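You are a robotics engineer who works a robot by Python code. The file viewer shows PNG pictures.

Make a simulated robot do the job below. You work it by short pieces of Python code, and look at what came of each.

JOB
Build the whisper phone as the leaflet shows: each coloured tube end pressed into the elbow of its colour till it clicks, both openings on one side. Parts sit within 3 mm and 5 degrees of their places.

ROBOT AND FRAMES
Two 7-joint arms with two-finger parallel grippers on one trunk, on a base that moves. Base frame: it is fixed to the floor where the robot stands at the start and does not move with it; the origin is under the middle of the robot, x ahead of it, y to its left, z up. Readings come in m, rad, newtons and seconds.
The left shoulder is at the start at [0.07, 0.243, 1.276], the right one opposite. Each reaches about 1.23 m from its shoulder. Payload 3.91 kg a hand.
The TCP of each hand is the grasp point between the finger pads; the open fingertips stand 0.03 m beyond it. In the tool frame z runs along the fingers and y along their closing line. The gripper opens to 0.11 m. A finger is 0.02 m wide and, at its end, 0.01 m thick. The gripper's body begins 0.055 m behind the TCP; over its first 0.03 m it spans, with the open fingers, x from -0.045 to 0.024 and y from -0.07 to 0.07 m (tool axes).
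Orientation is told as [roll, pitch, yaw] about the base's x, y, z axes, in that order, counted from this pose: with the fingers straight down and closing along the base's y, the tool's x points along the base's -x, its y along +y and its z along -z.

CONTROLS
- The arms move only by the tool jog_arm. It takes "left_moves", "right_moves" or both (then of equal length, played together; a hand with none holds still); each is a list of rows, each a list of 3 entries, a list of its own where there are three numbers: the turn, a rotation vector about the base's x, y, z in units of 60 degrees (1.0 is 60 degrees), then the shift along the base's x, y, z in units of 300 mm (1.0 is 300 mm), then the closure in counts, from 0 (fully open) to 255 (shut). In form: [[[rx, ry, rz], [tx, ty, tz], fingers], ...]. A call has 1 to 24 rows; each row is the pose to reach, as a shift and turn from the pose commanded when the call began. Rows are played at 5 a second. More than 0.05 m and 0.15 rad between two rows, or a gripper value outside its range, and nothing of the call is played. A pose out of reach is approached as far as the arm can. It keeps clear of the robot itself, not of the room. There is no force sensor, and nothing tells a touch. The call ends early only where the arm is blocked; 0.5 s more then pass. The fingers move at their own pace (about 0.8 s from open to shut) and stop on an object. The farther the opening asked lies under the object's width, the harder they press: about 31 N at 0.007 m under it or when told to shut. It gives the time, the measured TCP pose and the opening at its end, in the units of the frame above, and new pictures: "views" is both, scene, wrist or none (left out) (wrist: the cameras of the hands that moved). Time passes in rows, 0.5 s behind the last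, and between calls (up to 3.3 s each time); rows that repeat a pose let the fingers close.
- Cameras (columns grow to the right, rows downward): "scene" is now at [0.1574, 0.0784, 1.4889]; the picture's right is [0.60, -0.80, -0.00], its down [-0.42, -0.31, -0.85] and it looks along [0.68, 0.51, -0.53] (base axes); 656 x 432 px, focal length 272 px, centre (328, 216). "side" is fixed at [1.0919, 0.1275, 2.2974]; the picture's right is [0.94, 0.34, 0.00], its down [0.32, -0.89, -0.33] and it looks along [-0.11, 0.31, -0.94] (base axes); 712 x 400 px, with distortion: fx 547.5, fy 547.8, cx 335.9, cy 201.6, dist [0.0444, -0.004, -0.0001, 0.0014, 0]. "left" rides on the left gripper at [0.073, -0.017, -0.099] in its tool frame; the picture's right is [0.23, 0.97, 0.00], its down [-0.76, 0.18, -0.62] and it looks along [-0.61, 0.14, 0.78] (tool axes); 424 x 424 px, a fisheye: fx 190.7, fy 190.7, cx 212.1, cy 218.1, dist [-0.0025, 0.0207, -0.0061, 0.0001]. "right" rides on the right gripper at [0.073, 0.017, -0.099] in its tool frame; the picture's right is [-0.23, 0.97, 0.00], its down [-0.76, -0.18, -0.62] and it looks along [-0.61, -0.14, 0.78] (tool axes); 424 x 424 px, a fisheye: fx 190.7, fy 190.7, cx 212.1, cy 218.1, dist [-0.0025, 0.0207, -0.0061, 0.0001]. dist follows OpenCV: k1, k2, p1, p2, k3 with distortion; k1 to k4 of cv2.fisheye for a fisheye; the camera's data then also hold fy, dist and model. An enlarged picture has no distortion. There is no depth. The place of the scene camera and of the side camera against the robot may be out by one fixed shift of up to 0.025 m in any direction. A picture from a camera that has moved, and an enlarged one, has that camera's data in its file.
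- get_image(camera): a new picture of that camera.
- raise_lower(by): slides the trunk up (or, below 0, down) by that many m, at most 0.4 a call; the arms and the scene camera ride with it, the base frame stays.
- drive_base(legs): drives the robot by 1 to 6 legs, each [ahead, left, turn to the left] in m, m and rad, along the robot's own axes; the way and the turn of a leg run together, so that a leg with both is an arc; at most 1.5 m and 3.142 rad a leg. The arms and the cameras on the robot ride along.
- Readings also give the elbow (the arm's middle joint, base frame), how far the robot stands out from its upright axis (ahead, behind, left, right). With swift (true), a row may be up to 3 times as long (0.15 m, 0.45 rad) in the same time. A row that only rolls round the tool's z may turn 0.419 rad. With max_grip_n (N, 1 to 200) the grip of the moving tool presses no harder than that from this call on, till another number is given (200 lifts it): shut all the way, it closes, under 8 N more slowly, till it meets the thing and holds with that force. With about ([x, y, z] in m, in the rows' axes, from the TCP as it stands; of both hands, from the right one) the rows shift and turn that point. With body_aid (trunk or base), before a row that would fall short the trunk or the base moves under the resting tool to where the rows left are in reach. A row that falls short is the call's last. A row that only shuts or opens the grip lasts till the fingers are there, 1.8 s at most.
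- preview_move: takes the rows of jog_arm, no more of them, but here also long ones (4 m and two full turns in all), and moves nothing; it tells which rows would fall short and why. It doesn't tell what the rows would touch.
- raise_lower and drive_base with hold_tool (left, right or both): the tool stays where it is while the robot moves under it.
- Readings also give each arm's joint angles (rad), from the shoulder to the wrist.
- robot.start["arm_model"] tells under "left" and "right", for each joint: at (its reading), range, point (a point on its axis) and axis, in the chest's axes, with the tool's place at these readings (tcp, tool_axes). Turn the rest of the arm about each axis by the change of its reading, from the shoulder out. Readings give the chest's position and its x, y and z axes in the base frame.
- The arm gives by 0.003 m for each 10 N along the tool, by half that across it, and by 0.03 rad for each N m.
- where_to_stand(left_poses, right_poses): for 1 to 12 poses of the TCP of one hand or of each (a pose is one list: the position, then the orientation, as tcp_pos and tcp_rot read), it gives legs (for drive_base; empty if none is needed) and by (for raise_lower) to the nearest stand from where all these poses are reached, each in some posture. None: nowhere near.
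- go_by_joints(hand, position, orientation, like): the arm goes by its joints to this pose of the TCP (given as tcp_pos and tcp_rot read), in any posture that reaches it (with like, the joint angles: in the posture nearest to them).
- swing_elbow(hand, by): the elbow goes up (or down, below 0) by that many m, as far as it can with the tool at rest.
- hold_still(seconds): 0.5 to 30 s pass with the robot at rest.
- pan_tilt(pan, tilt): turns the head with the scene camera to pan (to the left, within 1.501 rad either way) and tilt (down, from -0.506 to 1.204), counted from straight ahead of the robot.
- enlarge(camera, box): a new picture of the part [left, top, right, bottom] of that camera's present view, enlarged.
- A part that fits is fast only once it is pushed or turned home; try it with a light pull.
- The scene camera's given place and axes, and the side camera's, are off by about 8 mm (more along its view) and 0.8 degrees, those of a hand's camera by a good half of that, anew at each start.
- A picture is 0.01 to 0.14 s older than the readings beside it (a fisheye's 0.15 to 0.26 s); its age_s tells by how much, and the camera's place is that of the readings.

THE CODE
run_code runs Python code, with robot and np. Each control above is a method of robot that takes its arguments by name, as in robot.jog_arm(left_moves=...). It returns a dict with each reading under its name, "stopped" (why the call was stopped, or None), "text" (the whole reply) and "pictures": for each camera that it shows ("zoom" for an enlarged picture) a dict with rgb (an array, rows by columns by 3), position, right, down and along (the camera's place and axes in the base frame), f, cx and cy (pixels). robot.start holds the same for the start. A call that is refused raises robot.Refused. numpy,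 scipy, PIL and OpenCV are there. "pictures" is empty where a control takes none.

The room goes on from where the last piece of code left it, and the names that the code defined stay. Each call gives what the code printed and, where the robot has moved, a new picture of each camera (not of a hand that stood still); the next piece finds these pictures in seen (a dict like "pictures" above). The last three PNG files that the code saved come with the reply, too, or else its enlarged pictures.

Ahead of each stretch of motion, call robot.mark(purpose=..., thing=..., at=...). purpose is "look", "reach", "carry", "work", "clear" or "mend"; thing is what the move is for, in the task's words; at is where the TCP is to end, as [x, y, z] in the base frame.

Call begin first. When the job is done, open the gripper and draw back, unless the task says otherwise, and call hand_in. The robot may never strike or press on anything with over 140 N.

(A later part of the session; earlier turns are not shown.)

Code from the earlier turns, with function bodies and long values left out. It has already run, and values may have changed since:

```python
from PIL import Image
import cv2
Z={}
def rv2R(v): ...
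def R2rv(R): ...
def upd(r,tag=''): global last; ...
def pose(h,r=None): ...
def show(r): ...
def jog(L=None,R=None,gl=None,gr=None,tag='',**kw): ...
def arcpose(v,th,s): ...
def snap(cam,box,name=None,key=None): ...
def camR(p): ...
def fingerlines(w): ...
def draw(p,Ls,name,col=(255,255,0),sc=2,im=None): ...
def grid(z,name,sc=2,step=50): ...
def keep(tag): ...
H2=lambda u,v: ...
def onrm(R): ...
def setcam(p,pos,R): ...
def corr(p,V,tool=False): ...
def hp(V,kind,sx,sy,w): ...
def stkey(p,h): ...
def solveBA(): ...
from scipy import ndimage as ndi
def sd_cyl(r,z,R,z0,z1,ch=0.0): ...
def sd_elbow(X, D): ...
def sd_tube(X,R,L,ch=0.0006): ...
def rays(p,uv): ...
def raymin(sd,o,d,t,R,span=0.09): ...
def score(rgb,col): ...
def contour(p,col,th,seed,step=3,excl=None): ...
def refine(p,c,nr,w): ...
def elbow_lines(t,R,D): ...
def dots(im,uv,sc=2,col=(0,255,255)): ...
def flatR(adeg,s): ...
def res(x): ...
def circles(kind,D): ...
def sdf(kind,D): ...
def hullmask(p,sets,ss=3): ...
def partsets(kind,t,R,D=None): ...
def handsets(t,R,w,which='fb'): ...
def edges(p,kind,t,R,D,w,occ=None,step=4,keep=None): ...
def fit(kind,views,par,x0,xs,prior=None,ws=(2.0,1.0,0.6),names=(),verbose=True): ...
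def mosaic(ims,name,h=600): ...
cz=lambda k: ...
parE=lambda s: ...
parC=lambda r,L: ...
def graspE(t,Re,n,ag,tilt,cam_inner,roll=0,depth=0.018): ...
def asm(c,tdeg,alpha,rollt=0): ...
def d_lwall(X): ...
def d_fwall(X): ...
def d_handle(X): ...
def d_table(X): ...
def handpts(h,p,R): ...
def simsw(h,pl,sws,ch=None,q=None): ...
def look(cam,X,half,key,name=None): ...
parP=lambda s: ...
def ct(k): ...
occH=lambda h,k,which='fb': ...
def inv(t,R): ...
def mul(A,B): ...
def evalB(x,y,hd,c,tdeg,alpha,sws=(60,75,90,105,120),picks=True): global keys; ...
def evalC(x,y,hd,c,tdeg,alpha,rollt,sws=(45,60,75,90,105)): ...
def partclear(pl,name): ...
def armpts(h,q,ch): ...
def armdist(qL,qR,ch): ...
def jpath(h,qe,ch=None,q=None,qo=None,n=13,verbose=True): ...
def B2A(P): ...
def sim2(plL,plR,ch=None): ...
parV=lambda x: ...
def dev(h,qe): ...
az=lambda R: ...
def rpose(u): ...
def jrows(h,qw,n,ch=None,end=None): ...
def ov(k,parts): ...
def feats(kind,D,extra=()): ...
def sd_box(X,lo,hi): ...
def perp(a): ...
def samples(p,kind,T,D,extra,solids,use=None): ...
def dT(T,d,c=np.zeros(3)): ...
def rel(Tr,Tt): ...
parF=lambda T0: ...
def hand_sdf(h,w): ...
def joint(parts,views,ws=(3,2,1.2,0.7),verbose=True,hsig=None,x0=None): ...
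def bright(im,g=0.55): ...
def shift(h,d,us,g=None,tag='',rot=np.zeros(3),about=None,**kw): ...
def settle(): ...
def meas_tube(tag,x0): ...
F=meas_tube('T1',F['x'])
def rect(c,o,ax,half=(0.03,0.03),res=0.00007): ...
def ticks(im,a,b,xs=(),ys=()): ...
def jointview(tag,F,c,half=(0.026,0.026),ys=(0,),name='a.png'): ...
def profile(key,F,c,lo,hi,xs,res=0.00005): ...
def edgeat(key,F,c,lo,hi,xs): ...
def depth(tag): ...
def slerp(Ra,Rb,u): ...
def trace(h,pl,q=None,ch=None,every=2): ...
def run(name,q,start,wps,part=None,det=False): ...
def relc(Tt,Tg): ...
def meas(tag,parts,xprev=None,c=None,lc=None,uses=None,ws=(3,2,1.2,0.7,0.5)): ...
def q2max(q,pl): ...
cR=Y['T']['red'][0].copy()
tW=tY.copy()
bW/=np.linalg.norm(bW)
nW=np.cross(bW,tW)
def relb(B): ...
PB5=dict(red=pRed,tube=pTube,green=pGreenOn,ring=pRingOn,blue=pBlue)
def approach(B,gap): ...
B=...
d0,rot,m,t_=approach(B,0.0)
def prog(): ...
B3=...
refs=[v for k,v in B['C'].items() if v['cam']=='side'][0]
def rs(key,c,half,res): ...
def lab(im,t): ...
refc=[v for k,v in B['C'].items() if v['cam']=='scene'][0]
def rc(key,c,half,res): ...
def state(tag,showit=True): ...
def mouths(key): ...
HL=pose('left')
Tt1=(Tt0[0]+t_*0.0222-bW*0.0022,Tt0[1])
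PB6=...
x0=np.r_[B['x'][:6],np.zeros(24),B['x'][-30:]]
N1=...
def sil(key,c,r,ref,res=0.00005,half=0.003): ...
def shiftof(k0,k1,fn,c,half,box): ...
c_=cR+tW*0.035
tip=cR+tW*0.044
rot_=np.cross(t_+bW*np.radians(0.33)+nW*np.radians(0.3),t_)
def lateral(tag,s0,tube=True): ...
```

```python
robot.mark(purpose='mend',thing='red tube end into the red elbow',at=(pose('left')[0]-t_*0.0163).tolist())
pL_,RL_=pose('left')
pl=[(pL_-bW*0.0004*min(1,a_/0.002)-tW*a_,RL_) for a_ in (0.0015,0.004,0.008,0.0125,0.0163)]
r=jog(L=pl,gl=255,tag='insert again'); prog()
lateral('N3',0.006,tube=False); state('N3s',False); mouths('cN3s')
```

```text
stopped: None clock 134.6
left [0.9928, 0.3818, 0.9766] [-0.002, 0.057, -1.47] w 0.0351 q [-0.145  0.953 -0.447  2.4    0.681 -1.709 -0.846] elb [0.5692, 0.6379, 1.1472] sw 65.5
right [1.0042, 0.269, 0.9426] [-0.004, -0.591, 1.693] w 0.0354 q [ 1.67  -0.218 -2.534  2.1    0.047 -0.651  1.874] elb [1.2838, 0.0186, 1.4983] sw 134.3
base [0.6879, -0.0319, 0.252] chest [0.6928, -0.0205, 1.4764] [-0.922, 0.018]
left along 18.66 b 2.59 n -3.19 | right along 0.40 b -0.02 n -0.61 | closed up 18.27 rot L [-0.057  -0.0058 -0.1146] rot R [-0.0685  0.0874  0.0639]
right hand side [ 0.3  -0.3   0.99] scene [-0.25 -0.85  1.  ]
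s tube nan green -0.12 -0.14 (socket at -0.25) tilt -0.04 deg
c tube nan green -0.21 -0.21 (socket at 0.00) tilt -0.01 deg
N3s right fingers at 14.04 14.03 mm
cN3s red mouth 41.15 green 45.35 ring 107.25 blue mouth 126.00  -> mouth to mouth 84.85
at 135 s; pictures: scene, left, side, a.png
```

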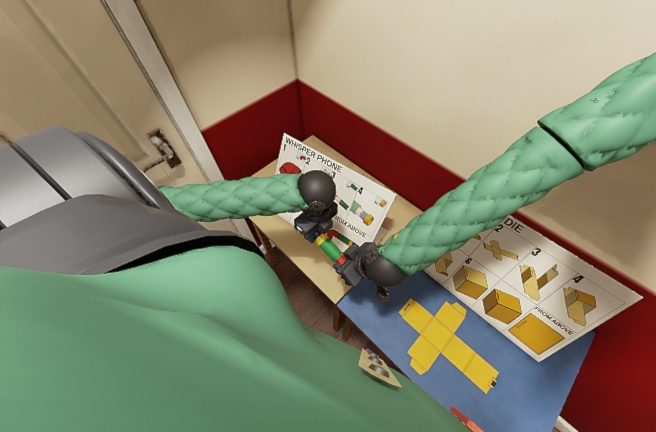

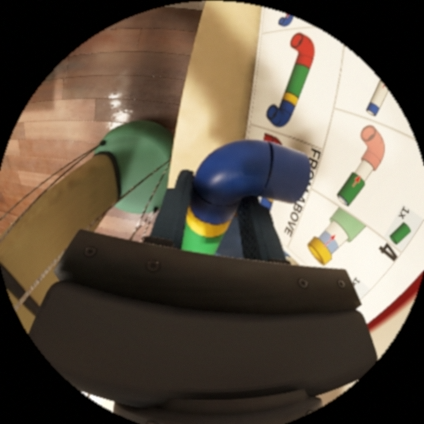

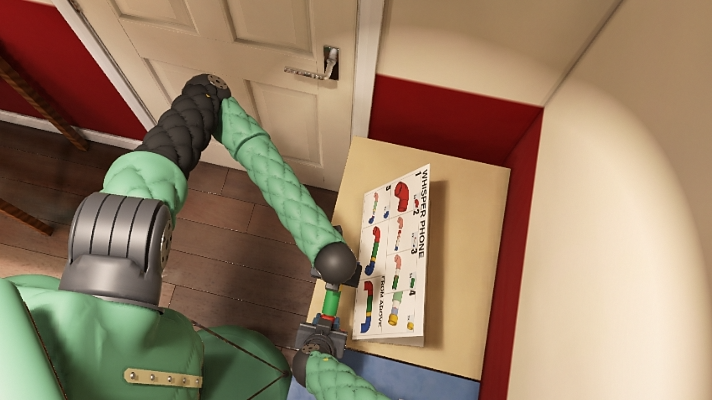

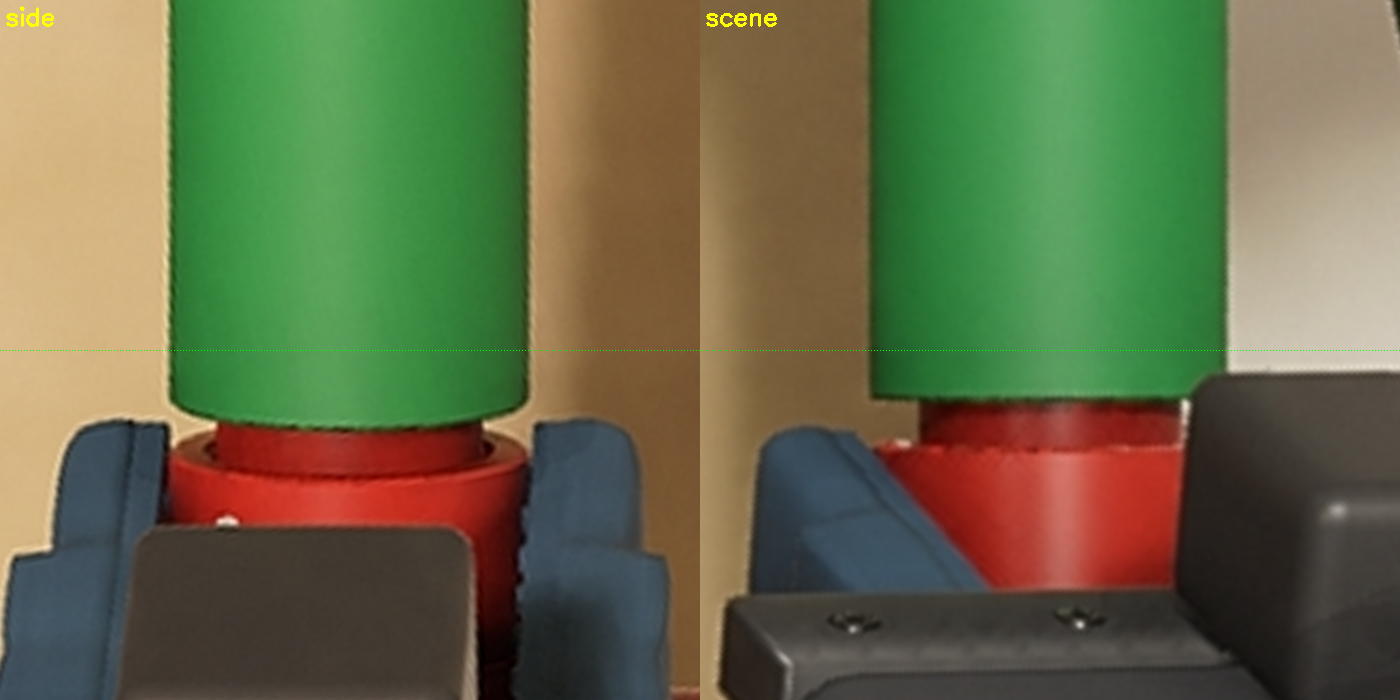

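```python
robot.mark(purpose='work',thing='red tube end into the red elbow, till it clicks',at=(pose('left')[0]-tW*0.007).tolist())
r=shift('left',-tW*0.0105,[0.28,0.58,0.85,1],g=255,tag='press again'); prog()
lateral('N4',0.0,tube=False); state('N4s'); mouths('cN4s')
```

```text
stopped: None clock 135.7
left [0.9936, 0.3726, 0.9764] [-0.003, 0.064, -1.471] w 0.0351 q [-0.131  0.935 -0.468  2.4    0.663 -1.73  -0.84 ] elb [0.5762, 0.6293, 1.1416] sw 64.1
right [1.0061, 0.2671, 0.9418] [-0.004, -0.587, 1.692] w 0.0354 q [ 1.672 -0.216 -2.538  2.101  0.051 -0.651  1.874] elb [1.2861, 0.0194, 1.5007] sw 134.7
base [0.6879, -0.0319, 0.252] chest [0.6927, -0.0205, 1.4764] [-0.922, 0.018]
left along 27.54 b 2.35 n -0.69 | right along 2.64 b 1.65 n -0.76 | closed up 24.90 rot L [ 0.3362  0.0917 -0.1684] rot R [-0.2959  0.0598  0.0064]
right hand side [0.5  2.7  0.99] scene [0.1  2.25 0.99]
s tube nan green 0.19 0.22 (socket at -0.05) tilt 0.05 deg
c tube nan green 0.36 0.47 (socket at 0.35) tilt 0.24 deg
N4s right fingers at 17.11 17.20 mm
cN4s red mouth 37.35 green 38.35 ring 100.25 blue mouth 118.30  -> mouth to mouth 80.95
at 136 s; pictures: scene, right, left, side, a.png
```

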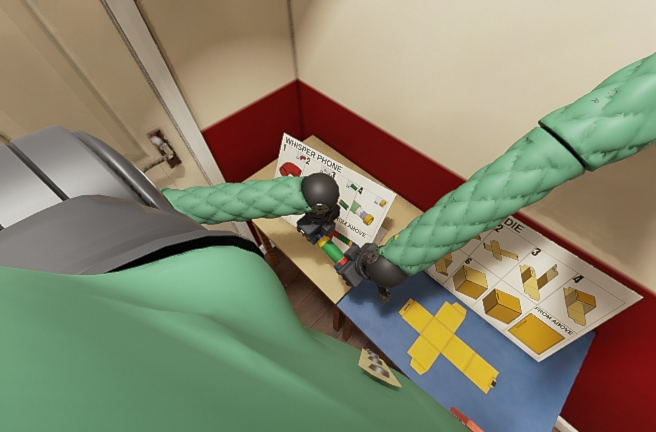

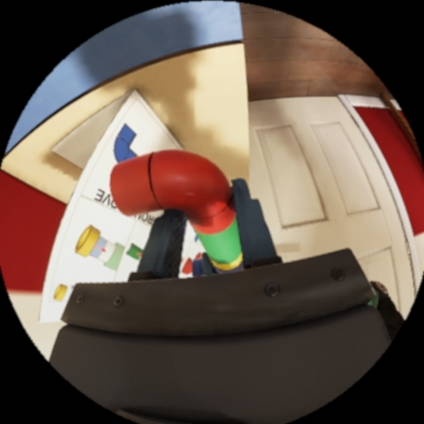

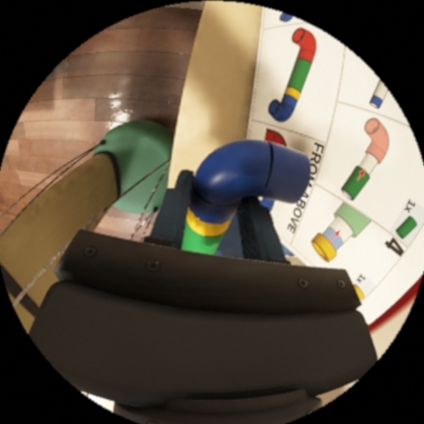

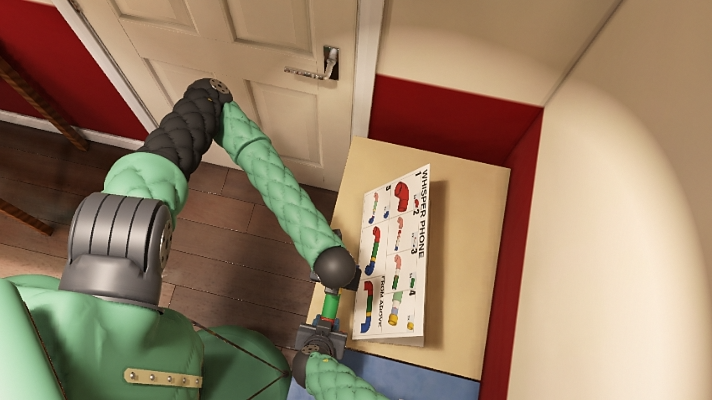

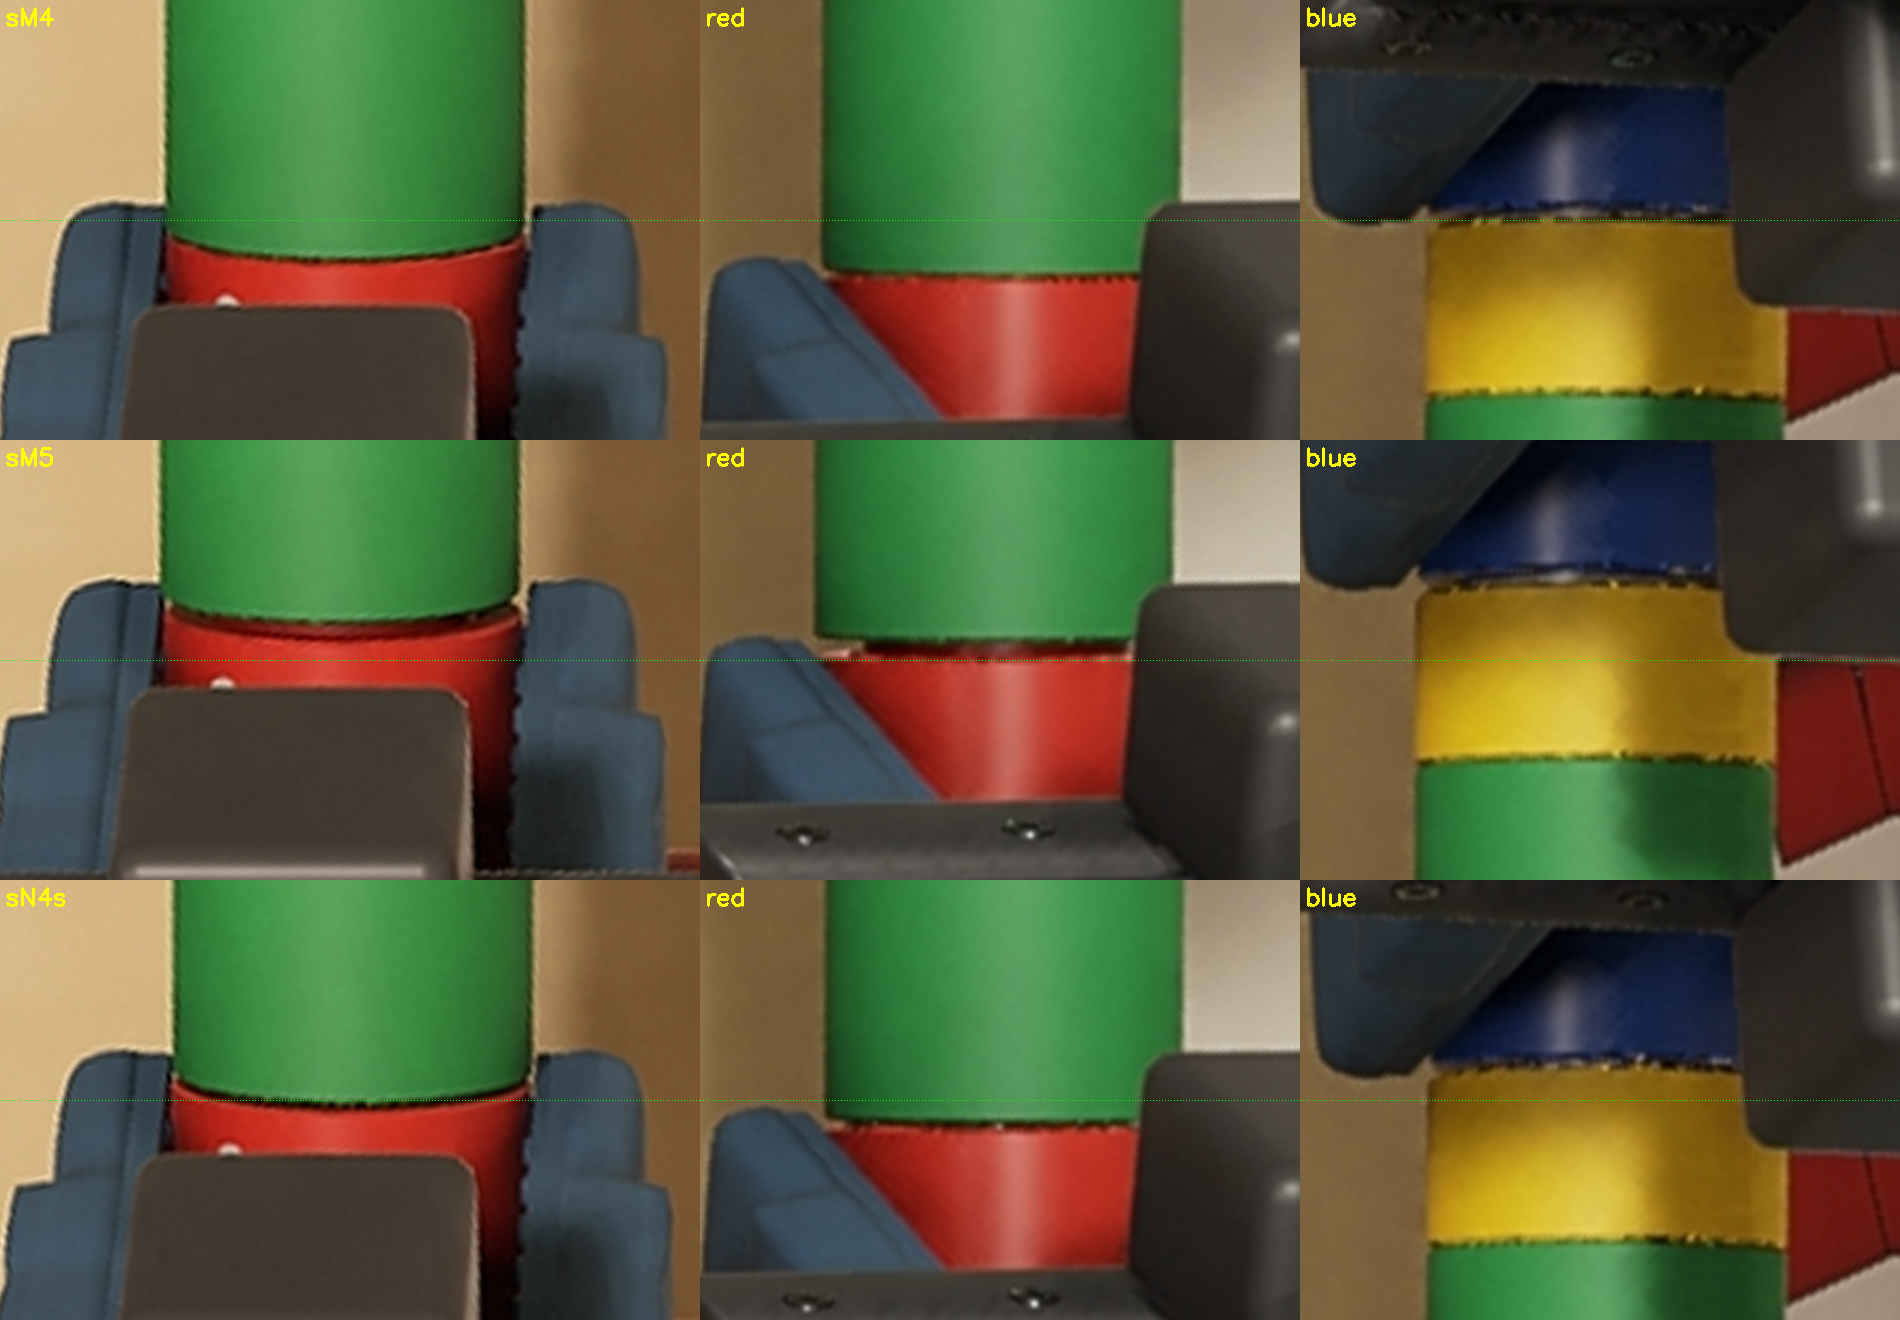

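```python
robot.mark(purpose='work',thing='light pull to check both clicks',at=(pose('left')[0]+tW*0.004).tolist())
r=shift('left',tW*0.0082,[0.32,0.62,0.82,0.94,1],g=255,tag='pull 4'); prog()
lateral('N5',0.0,tube=False); state('N5s'); mouths('cN5s')
```

```text
stopped: None clock 136.9
left [0.9918, 0.3796, 0.9762] [-0.002, 0.058, -1.471] w 0.0351 q [-0.14   0.949 -0.454  2.4    0.679 -1.712 -0.843] elb [0.5723, 0.6355, 1.1489] sw 65.2
right [1.0053, 0.269, 0.9438] [-0.005, -0.591, 1.692] w 0.0354 q [ 1.67  -0.216 -2.534  2.1    0.047 -0.651  1.874] elb [1.2853, 0.0202, 1.4966] sw 134.3
base [0.6879, -0.0319, 0.252] chest [0.6928, -0.0205, 1.4764] [-0.922, 0.018]
left along 20.76 b 1.35 n -2.97 | right along 0.16 b 1.07 n 0.57 | closed up 20.60 rot L [ 0.      0.     -0.1719] rot R [-0.0626  0.0403 -0.0253]
right hand side [ 0.4  -0.35  0.99] scene [-0.1  -1.1   0.99]
s tube nan green 0.13 0.14 (socket at -0.15) tilt 0.02 deg
c tube nan green 0.14 0.20 (socket at 0.15) tilt 0.11 deg
N5s right fingers at 13.97 13.98 mm
cN5s red mouth 40.95 green 43.85 ring 105.90 blue mouth 124.20  -> mouth to mouth 83.25
at 137 s; pictures: scene, right, left, side, a.png
```

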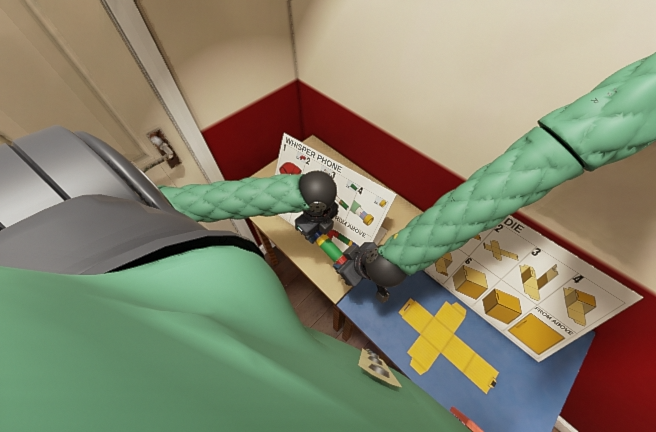

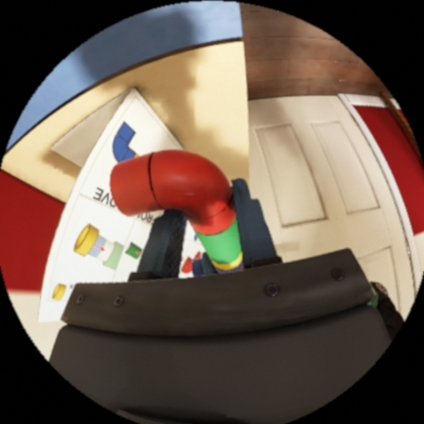

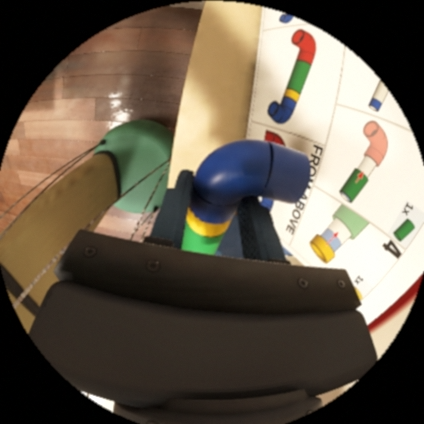

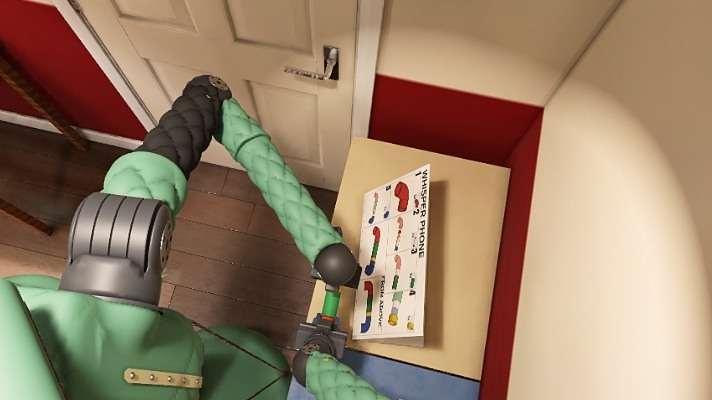

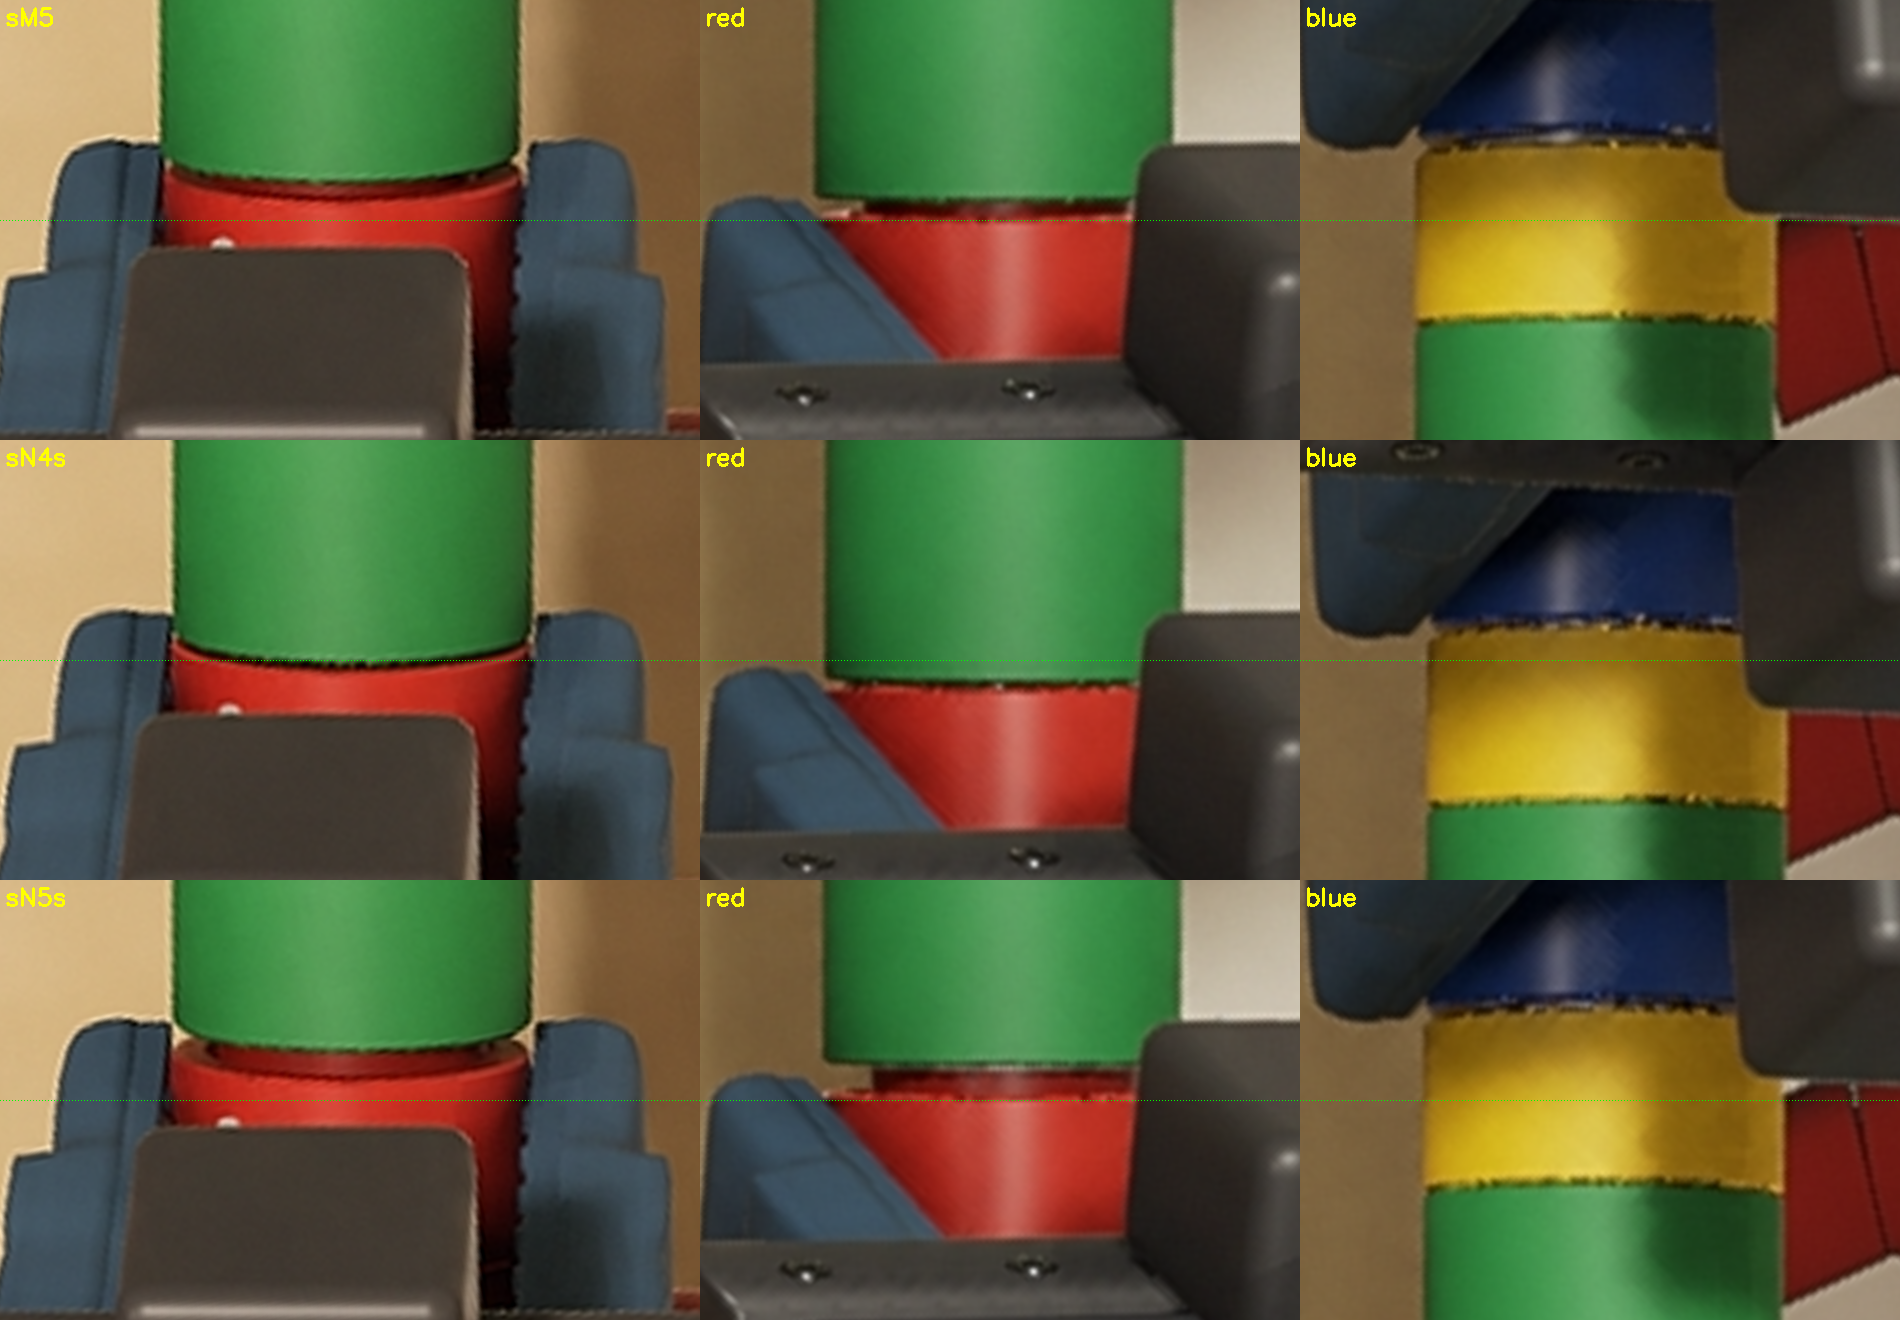

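```python
pL_,RL_=pose('left');pR_=pose('right')[0]
def presspose(a,free):
    """advance a; beyond the free way, follow the hands' give so that the tube stays straight"""
    u=0.48*max(0,a-free)*1e3
    R1=rv2R(bW*np.radians(-0.09*u));R2=rv2R(bW*np.radians(-0.095*u))
    p=pL_-tW*a
    return pR_+R2@(p-pR_),R2@R1@RL_
pl=[presspose(a_,0.0023) for a_ in (0.003,0.0065,0.010,0.013)]
robot.mark(purpose='mend',thing='red tube end into the red elbow, till it clicks',at=(pL_-tW*0.007).tolist())
r=jog(L=pl,gl=255,tag='press 5'); prog()
CMD5=pl[-1]
lateral('N6',0.0,tube=False); state('N6s'); mouths('cN6s')
```

```text
stopped: None clock 138.0
left [0.9947, 0.3707, 0.9738] [-0.001, 0.052, -1.468] w 0.0351 q [-0.134  0.934 -0.468  2.398  0.668 -1.717 -0.838] elb [0.5728, 0.6316, 1.1391] sw 64.1
right [1.0049, 0.264, 0.9411] [-0.003, -0.578, 1.689] w 0.0354 q [ 1.676 -0.22  -2.541  2.103  0.058 -0.648  1.874] elb [1.2859, 0.0209, 1.501] sw 135.1
base [0.6879, -0.0319, 0.252] chest [0.6927, -0.0204, 1.4764] [-0.922, 0.018]
left along 30.23 b 3.22 n -2.59 | right along 5.66 b 0.10 n -0.57 | closed up 24.57 rot L [-0.3361 -0.0922 -0.0031] rot R [-0.8135  0.0461 -0.1343]
right hand side [0.45 5.35 0.99] scene [0.15 5.05 0.99]
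s tube nan green 0.12 0.22 (socket at -0.10) tilt 0.20 deg
c tube nan green 0.31 0.36 (socket at 0.40) tilt 0.10 deg
N6s right fingers at 19.73 19.83 mm
cN6s red mouth 34.75 green 35.75 ring 97.60 blue mouth 115.60  -> mouth to mouth 80.85
at 138 s; pictures: scene, right, left, side, a.png
```

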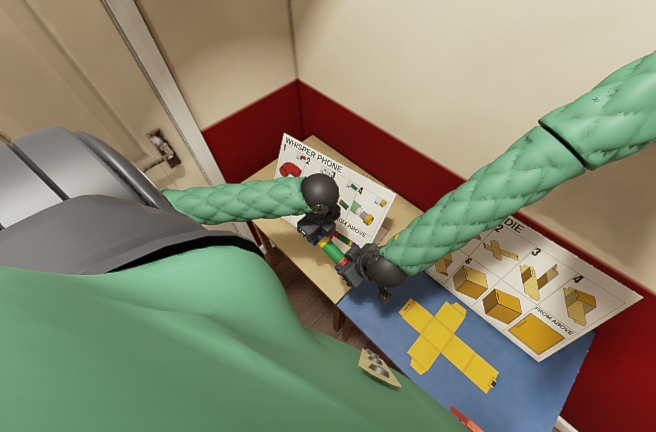

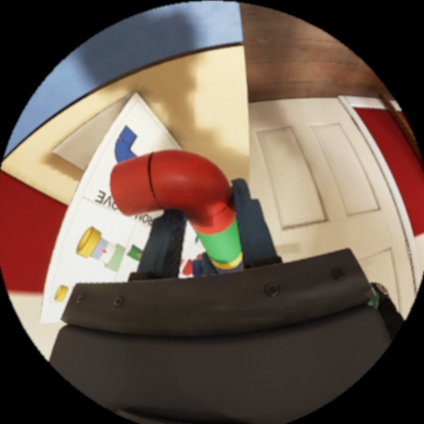

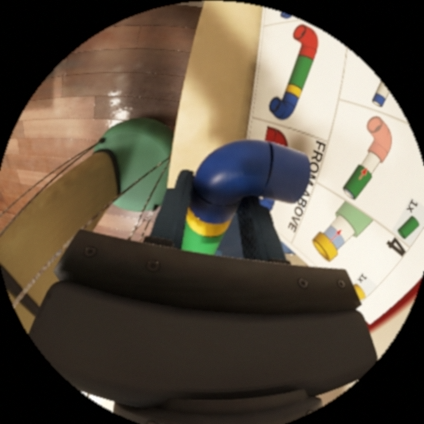

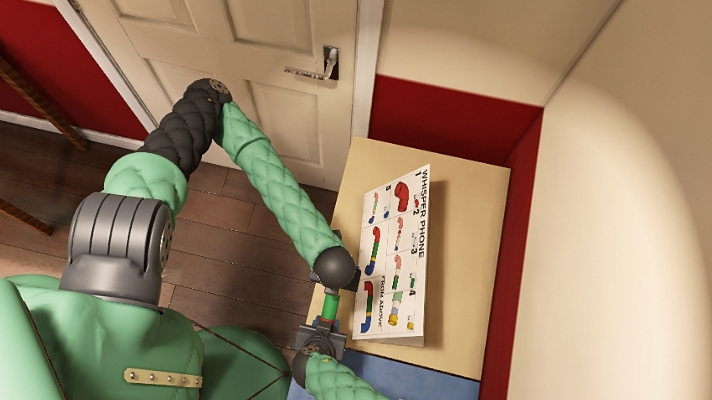

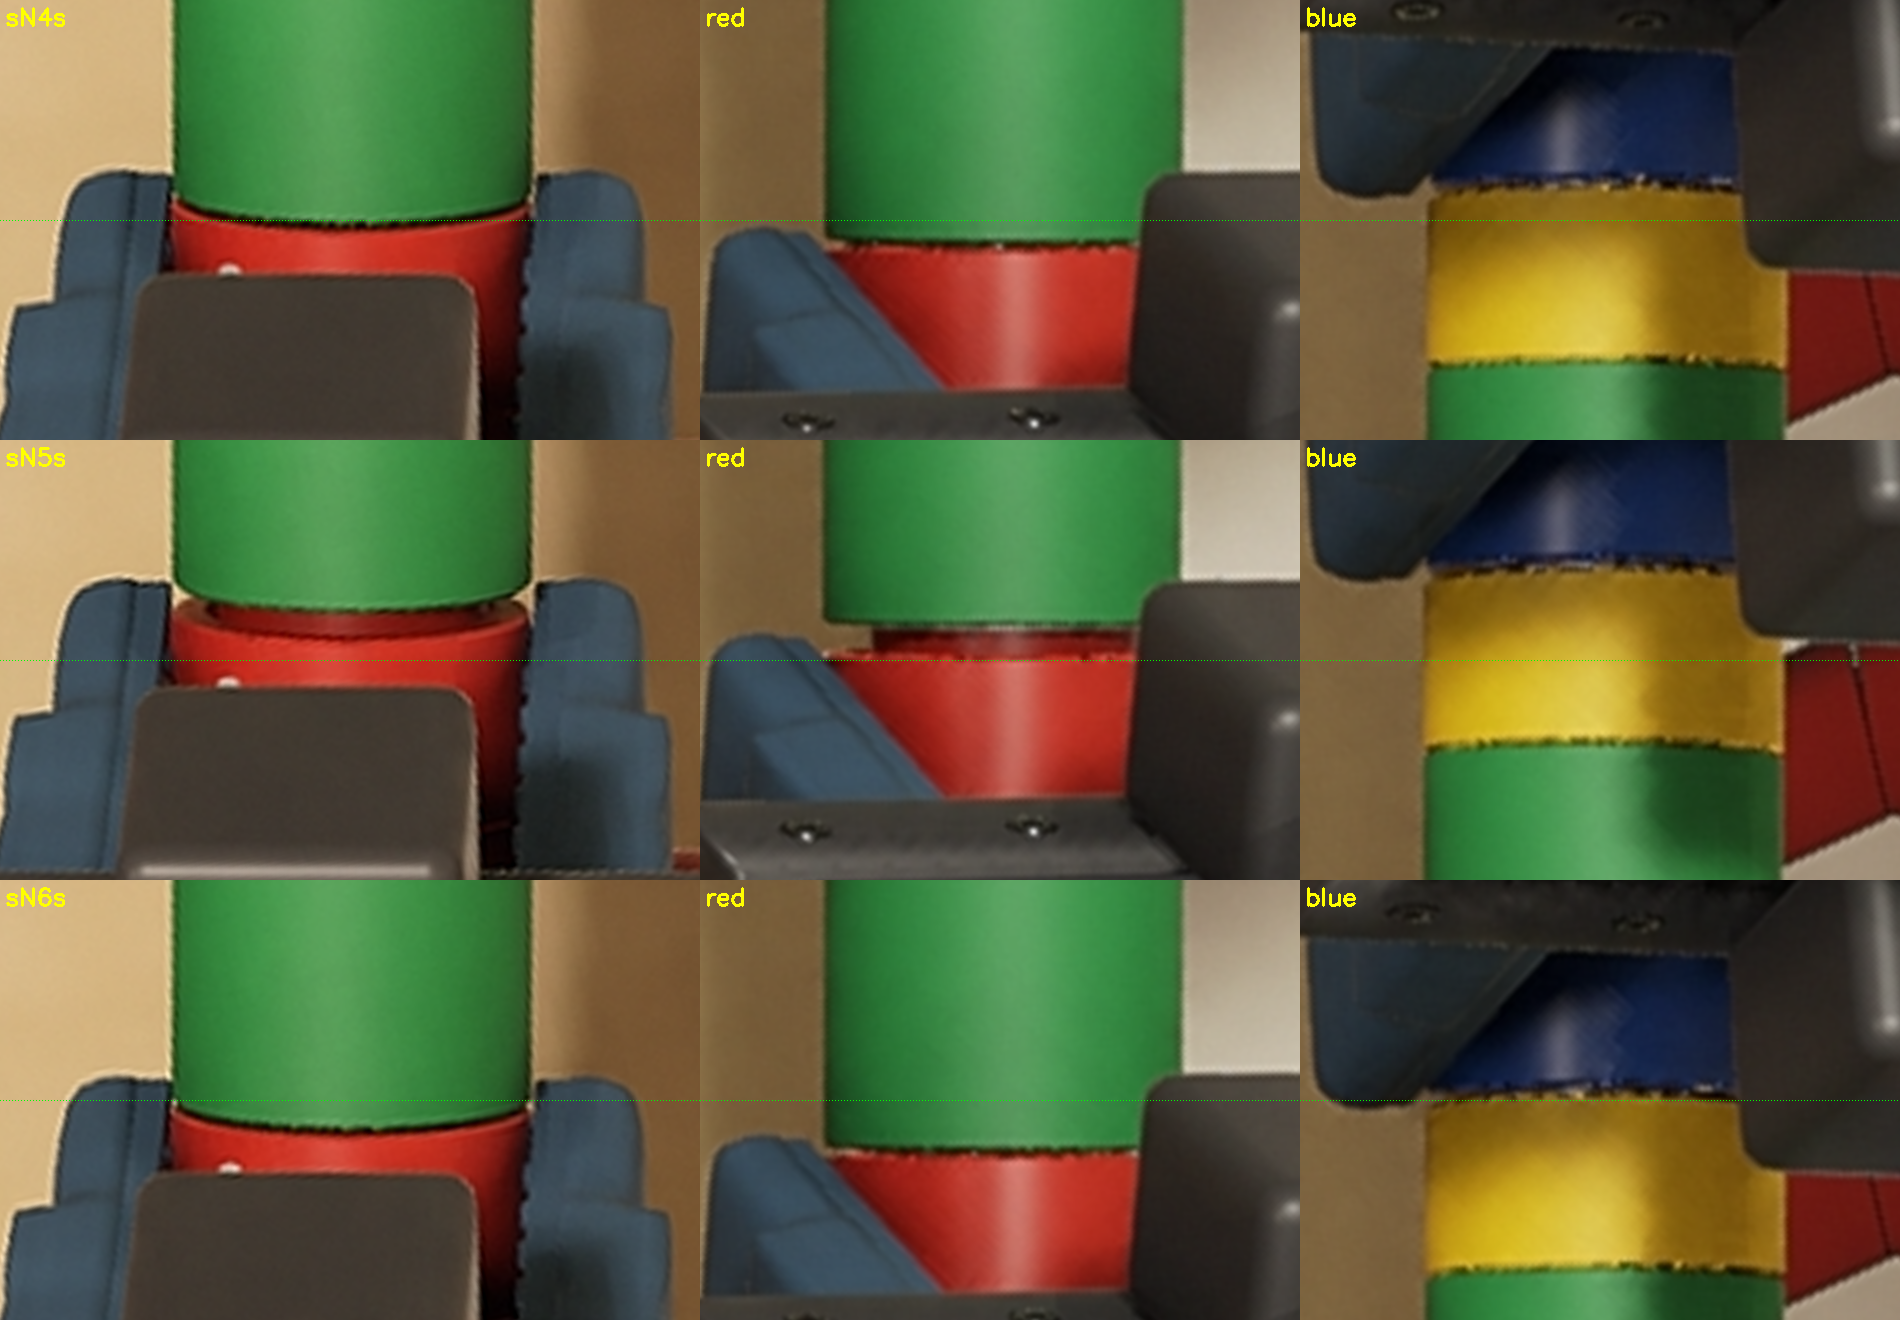

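```python
def relrows(pl,ref,g=255):
    return [[(R2rv(R_@ref[1].T)/np.radians(60)).tolist(),((p_-ref[0])/0.3).tolist(),g] for p_,R_ in pl]
pl=[presspose(a_,0.0023) for a_ in (0.010,0.007,0.0048,0.0034,0.0027)]
robot.mark(purpose='work',thing='ease off the press',at=(pose('left')[0]+tW*0.005).tolist())
r=robot.jog_arm(left_moves=relrows(pl,CMD5)); upd(r,'ease'); show(r); prog()
lateral('N7',0.0,tube=False); state('N7s'); mouths('cN7s')
```

```text
stopped: None clock 139.2
left [0.9928, 0.3771, 0.9749] [-0.001, 0.051, -1.466] w 0.0351 q [-0.145  0.942 -0.449  2.398  0.679 -1.71  -0.846] elb [0.571, 0.634, 1.1469] sw 64.7
right [1.0031, 0.269, 0.943] [-0.004, -0.592, 1.695] w 0.0354 q [ 1.67  -0.218 -2.534  2.098  0.047 -0.651  1.874] elb [1.2865, 0.0179, 1.5005] sw 134.4
base [0.6879, -0.0319, 0.252] chest [0.6925, -0.0212, 1.4769] [-0.922, 0.018]
left along 23.63 b 2.06 n -3.45 | right along 0.16 b -1.12 n -0.26 | closed up 23.47 rot L [-0.393  -0.0985  0.1115] rot R [-0.0117  0.0944  0.1785]
right hand side [ 0.05 -0.25  0.99] scene [-0.45 -0.7   0.99]
s tube nan green -0.20 -0.11 (socket at -0.50) tilt 0.18 deg
c tube nan green -0.26 -0.21 (socket at -0.20) tilt 0.10 deg
N7s right fingers at 14.10 14.05 mm
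cN7s red mouth 40.30 green 41.35 ring 103.40 blue mouth 121.40  -> mouth to mouth 81.10
at 139 s; pictures: scene, right, left, side, a.png
```

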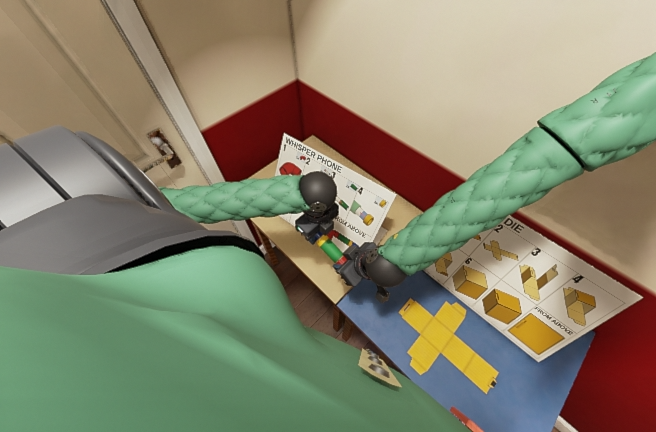

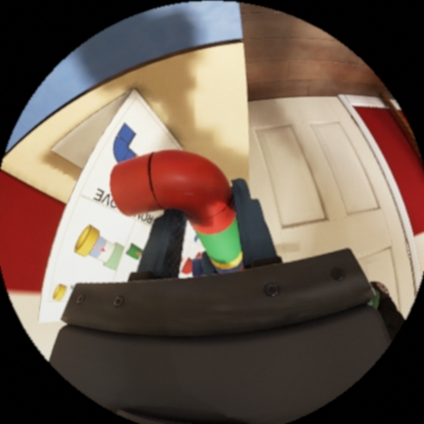

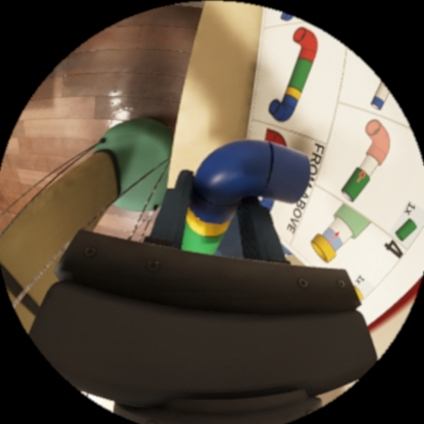

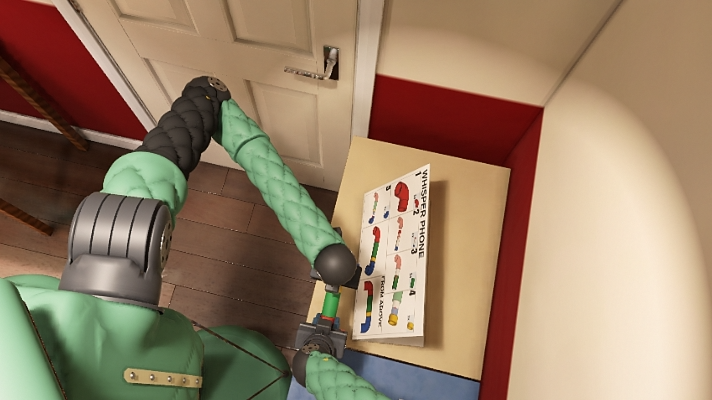

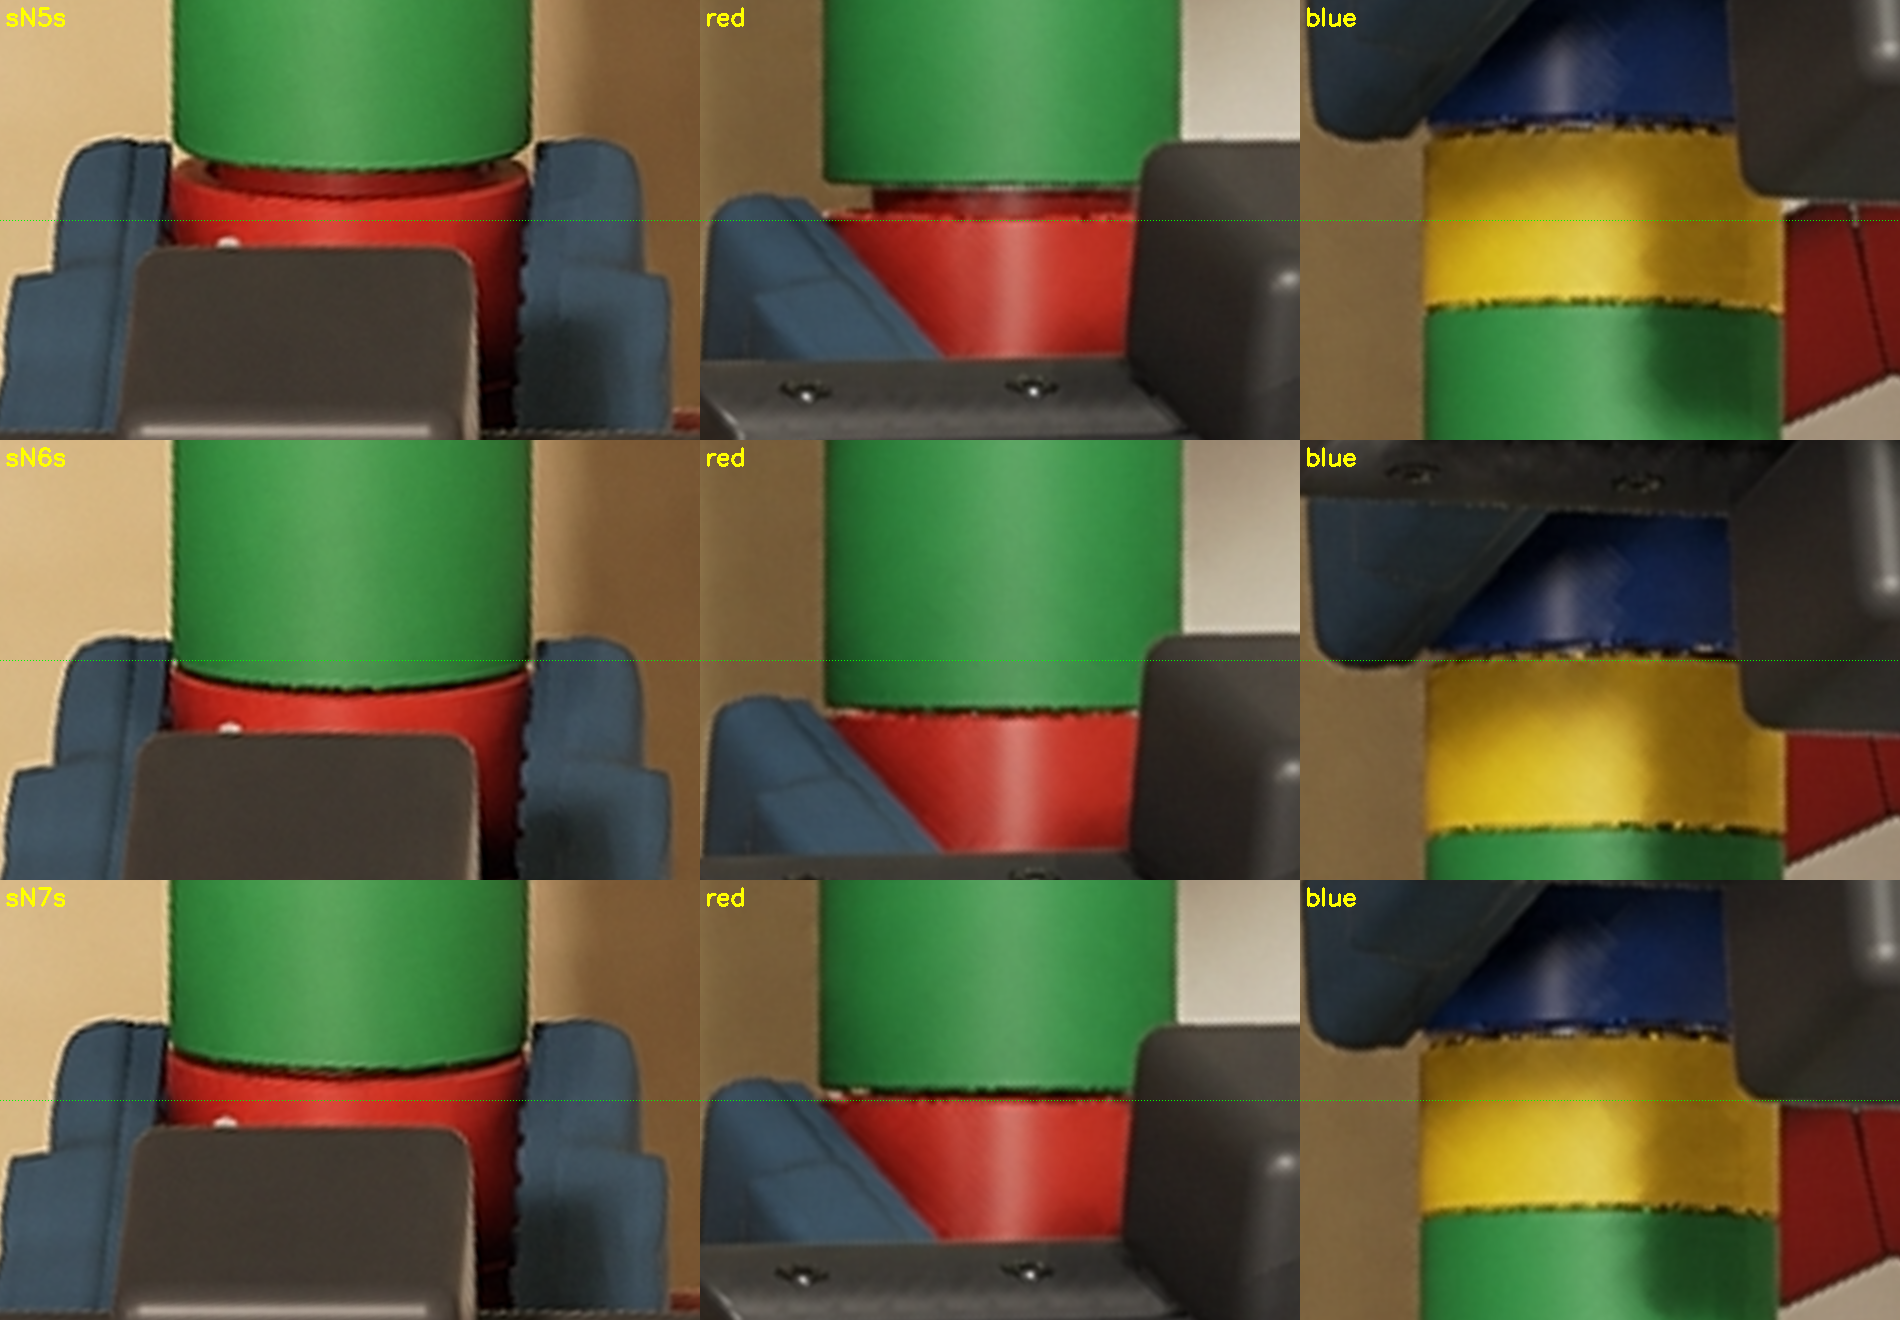

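```python
robot.mark(purpose='work',thing='light pull to check both clicks',at=(pose('left')[0]+tW*0.0005).tolist())
r=shift('left',tW*0.0009,[0.5,1],g=255,tag='pull 5'); prog()
lateral('N8',0.0,tube=False); state('N8s'); mouths('cN8s')
```

```text
stopped: None clock 139.7
left [0.9924, 0.3768, 0.9755] [-0.001, 0.051, -1.466] w 0.0351 q [-0.145  0.942 -0.449  2.398  0.681 -1.71  -0.846] elb [0.5673, 0.6355, 1.1448] sw 64.7
right [1.0033, 0.2691, 0.9431] [-0.006, -0.594, 1.692] w 0.0354 q [ 1.669 -0.216 -2.534  2.098  0.045 -0.651  1.874] elb [1.2888, 0.018, 1.4982] sw 134.3
base [0.6879, -0.0319, 0.252] chest [0.6925, -0.0213, 1.4769] [-0.922, 0.018]
left along 23.69 b 1.63 n -2.81 | right along 0.06 b -0.91 n -0.19 | closed up 23.63 rot L [-0.393  -0.0985  0.1115] rot R [ 0.1137  0.0139 -0.0573]
right hand side [ 0.1  -0.35  0.99] scene [-0.3  -0.85  0.99]
s tube nan green -0.13 -0.07 (socket at -0.45) tilt 0.11 deg
c tube nan green -0.04 -0.02 (socket at -0.05) tilt 0.04 deg
N8s right fingers at 13.99 13.95 mm
cN8s red mouth 40.50 green 41.95 ring 103.95 blue mouth 122.10  -> mouth to mouth 81.60
at 140 s; pictures: scene, side, a.png
```

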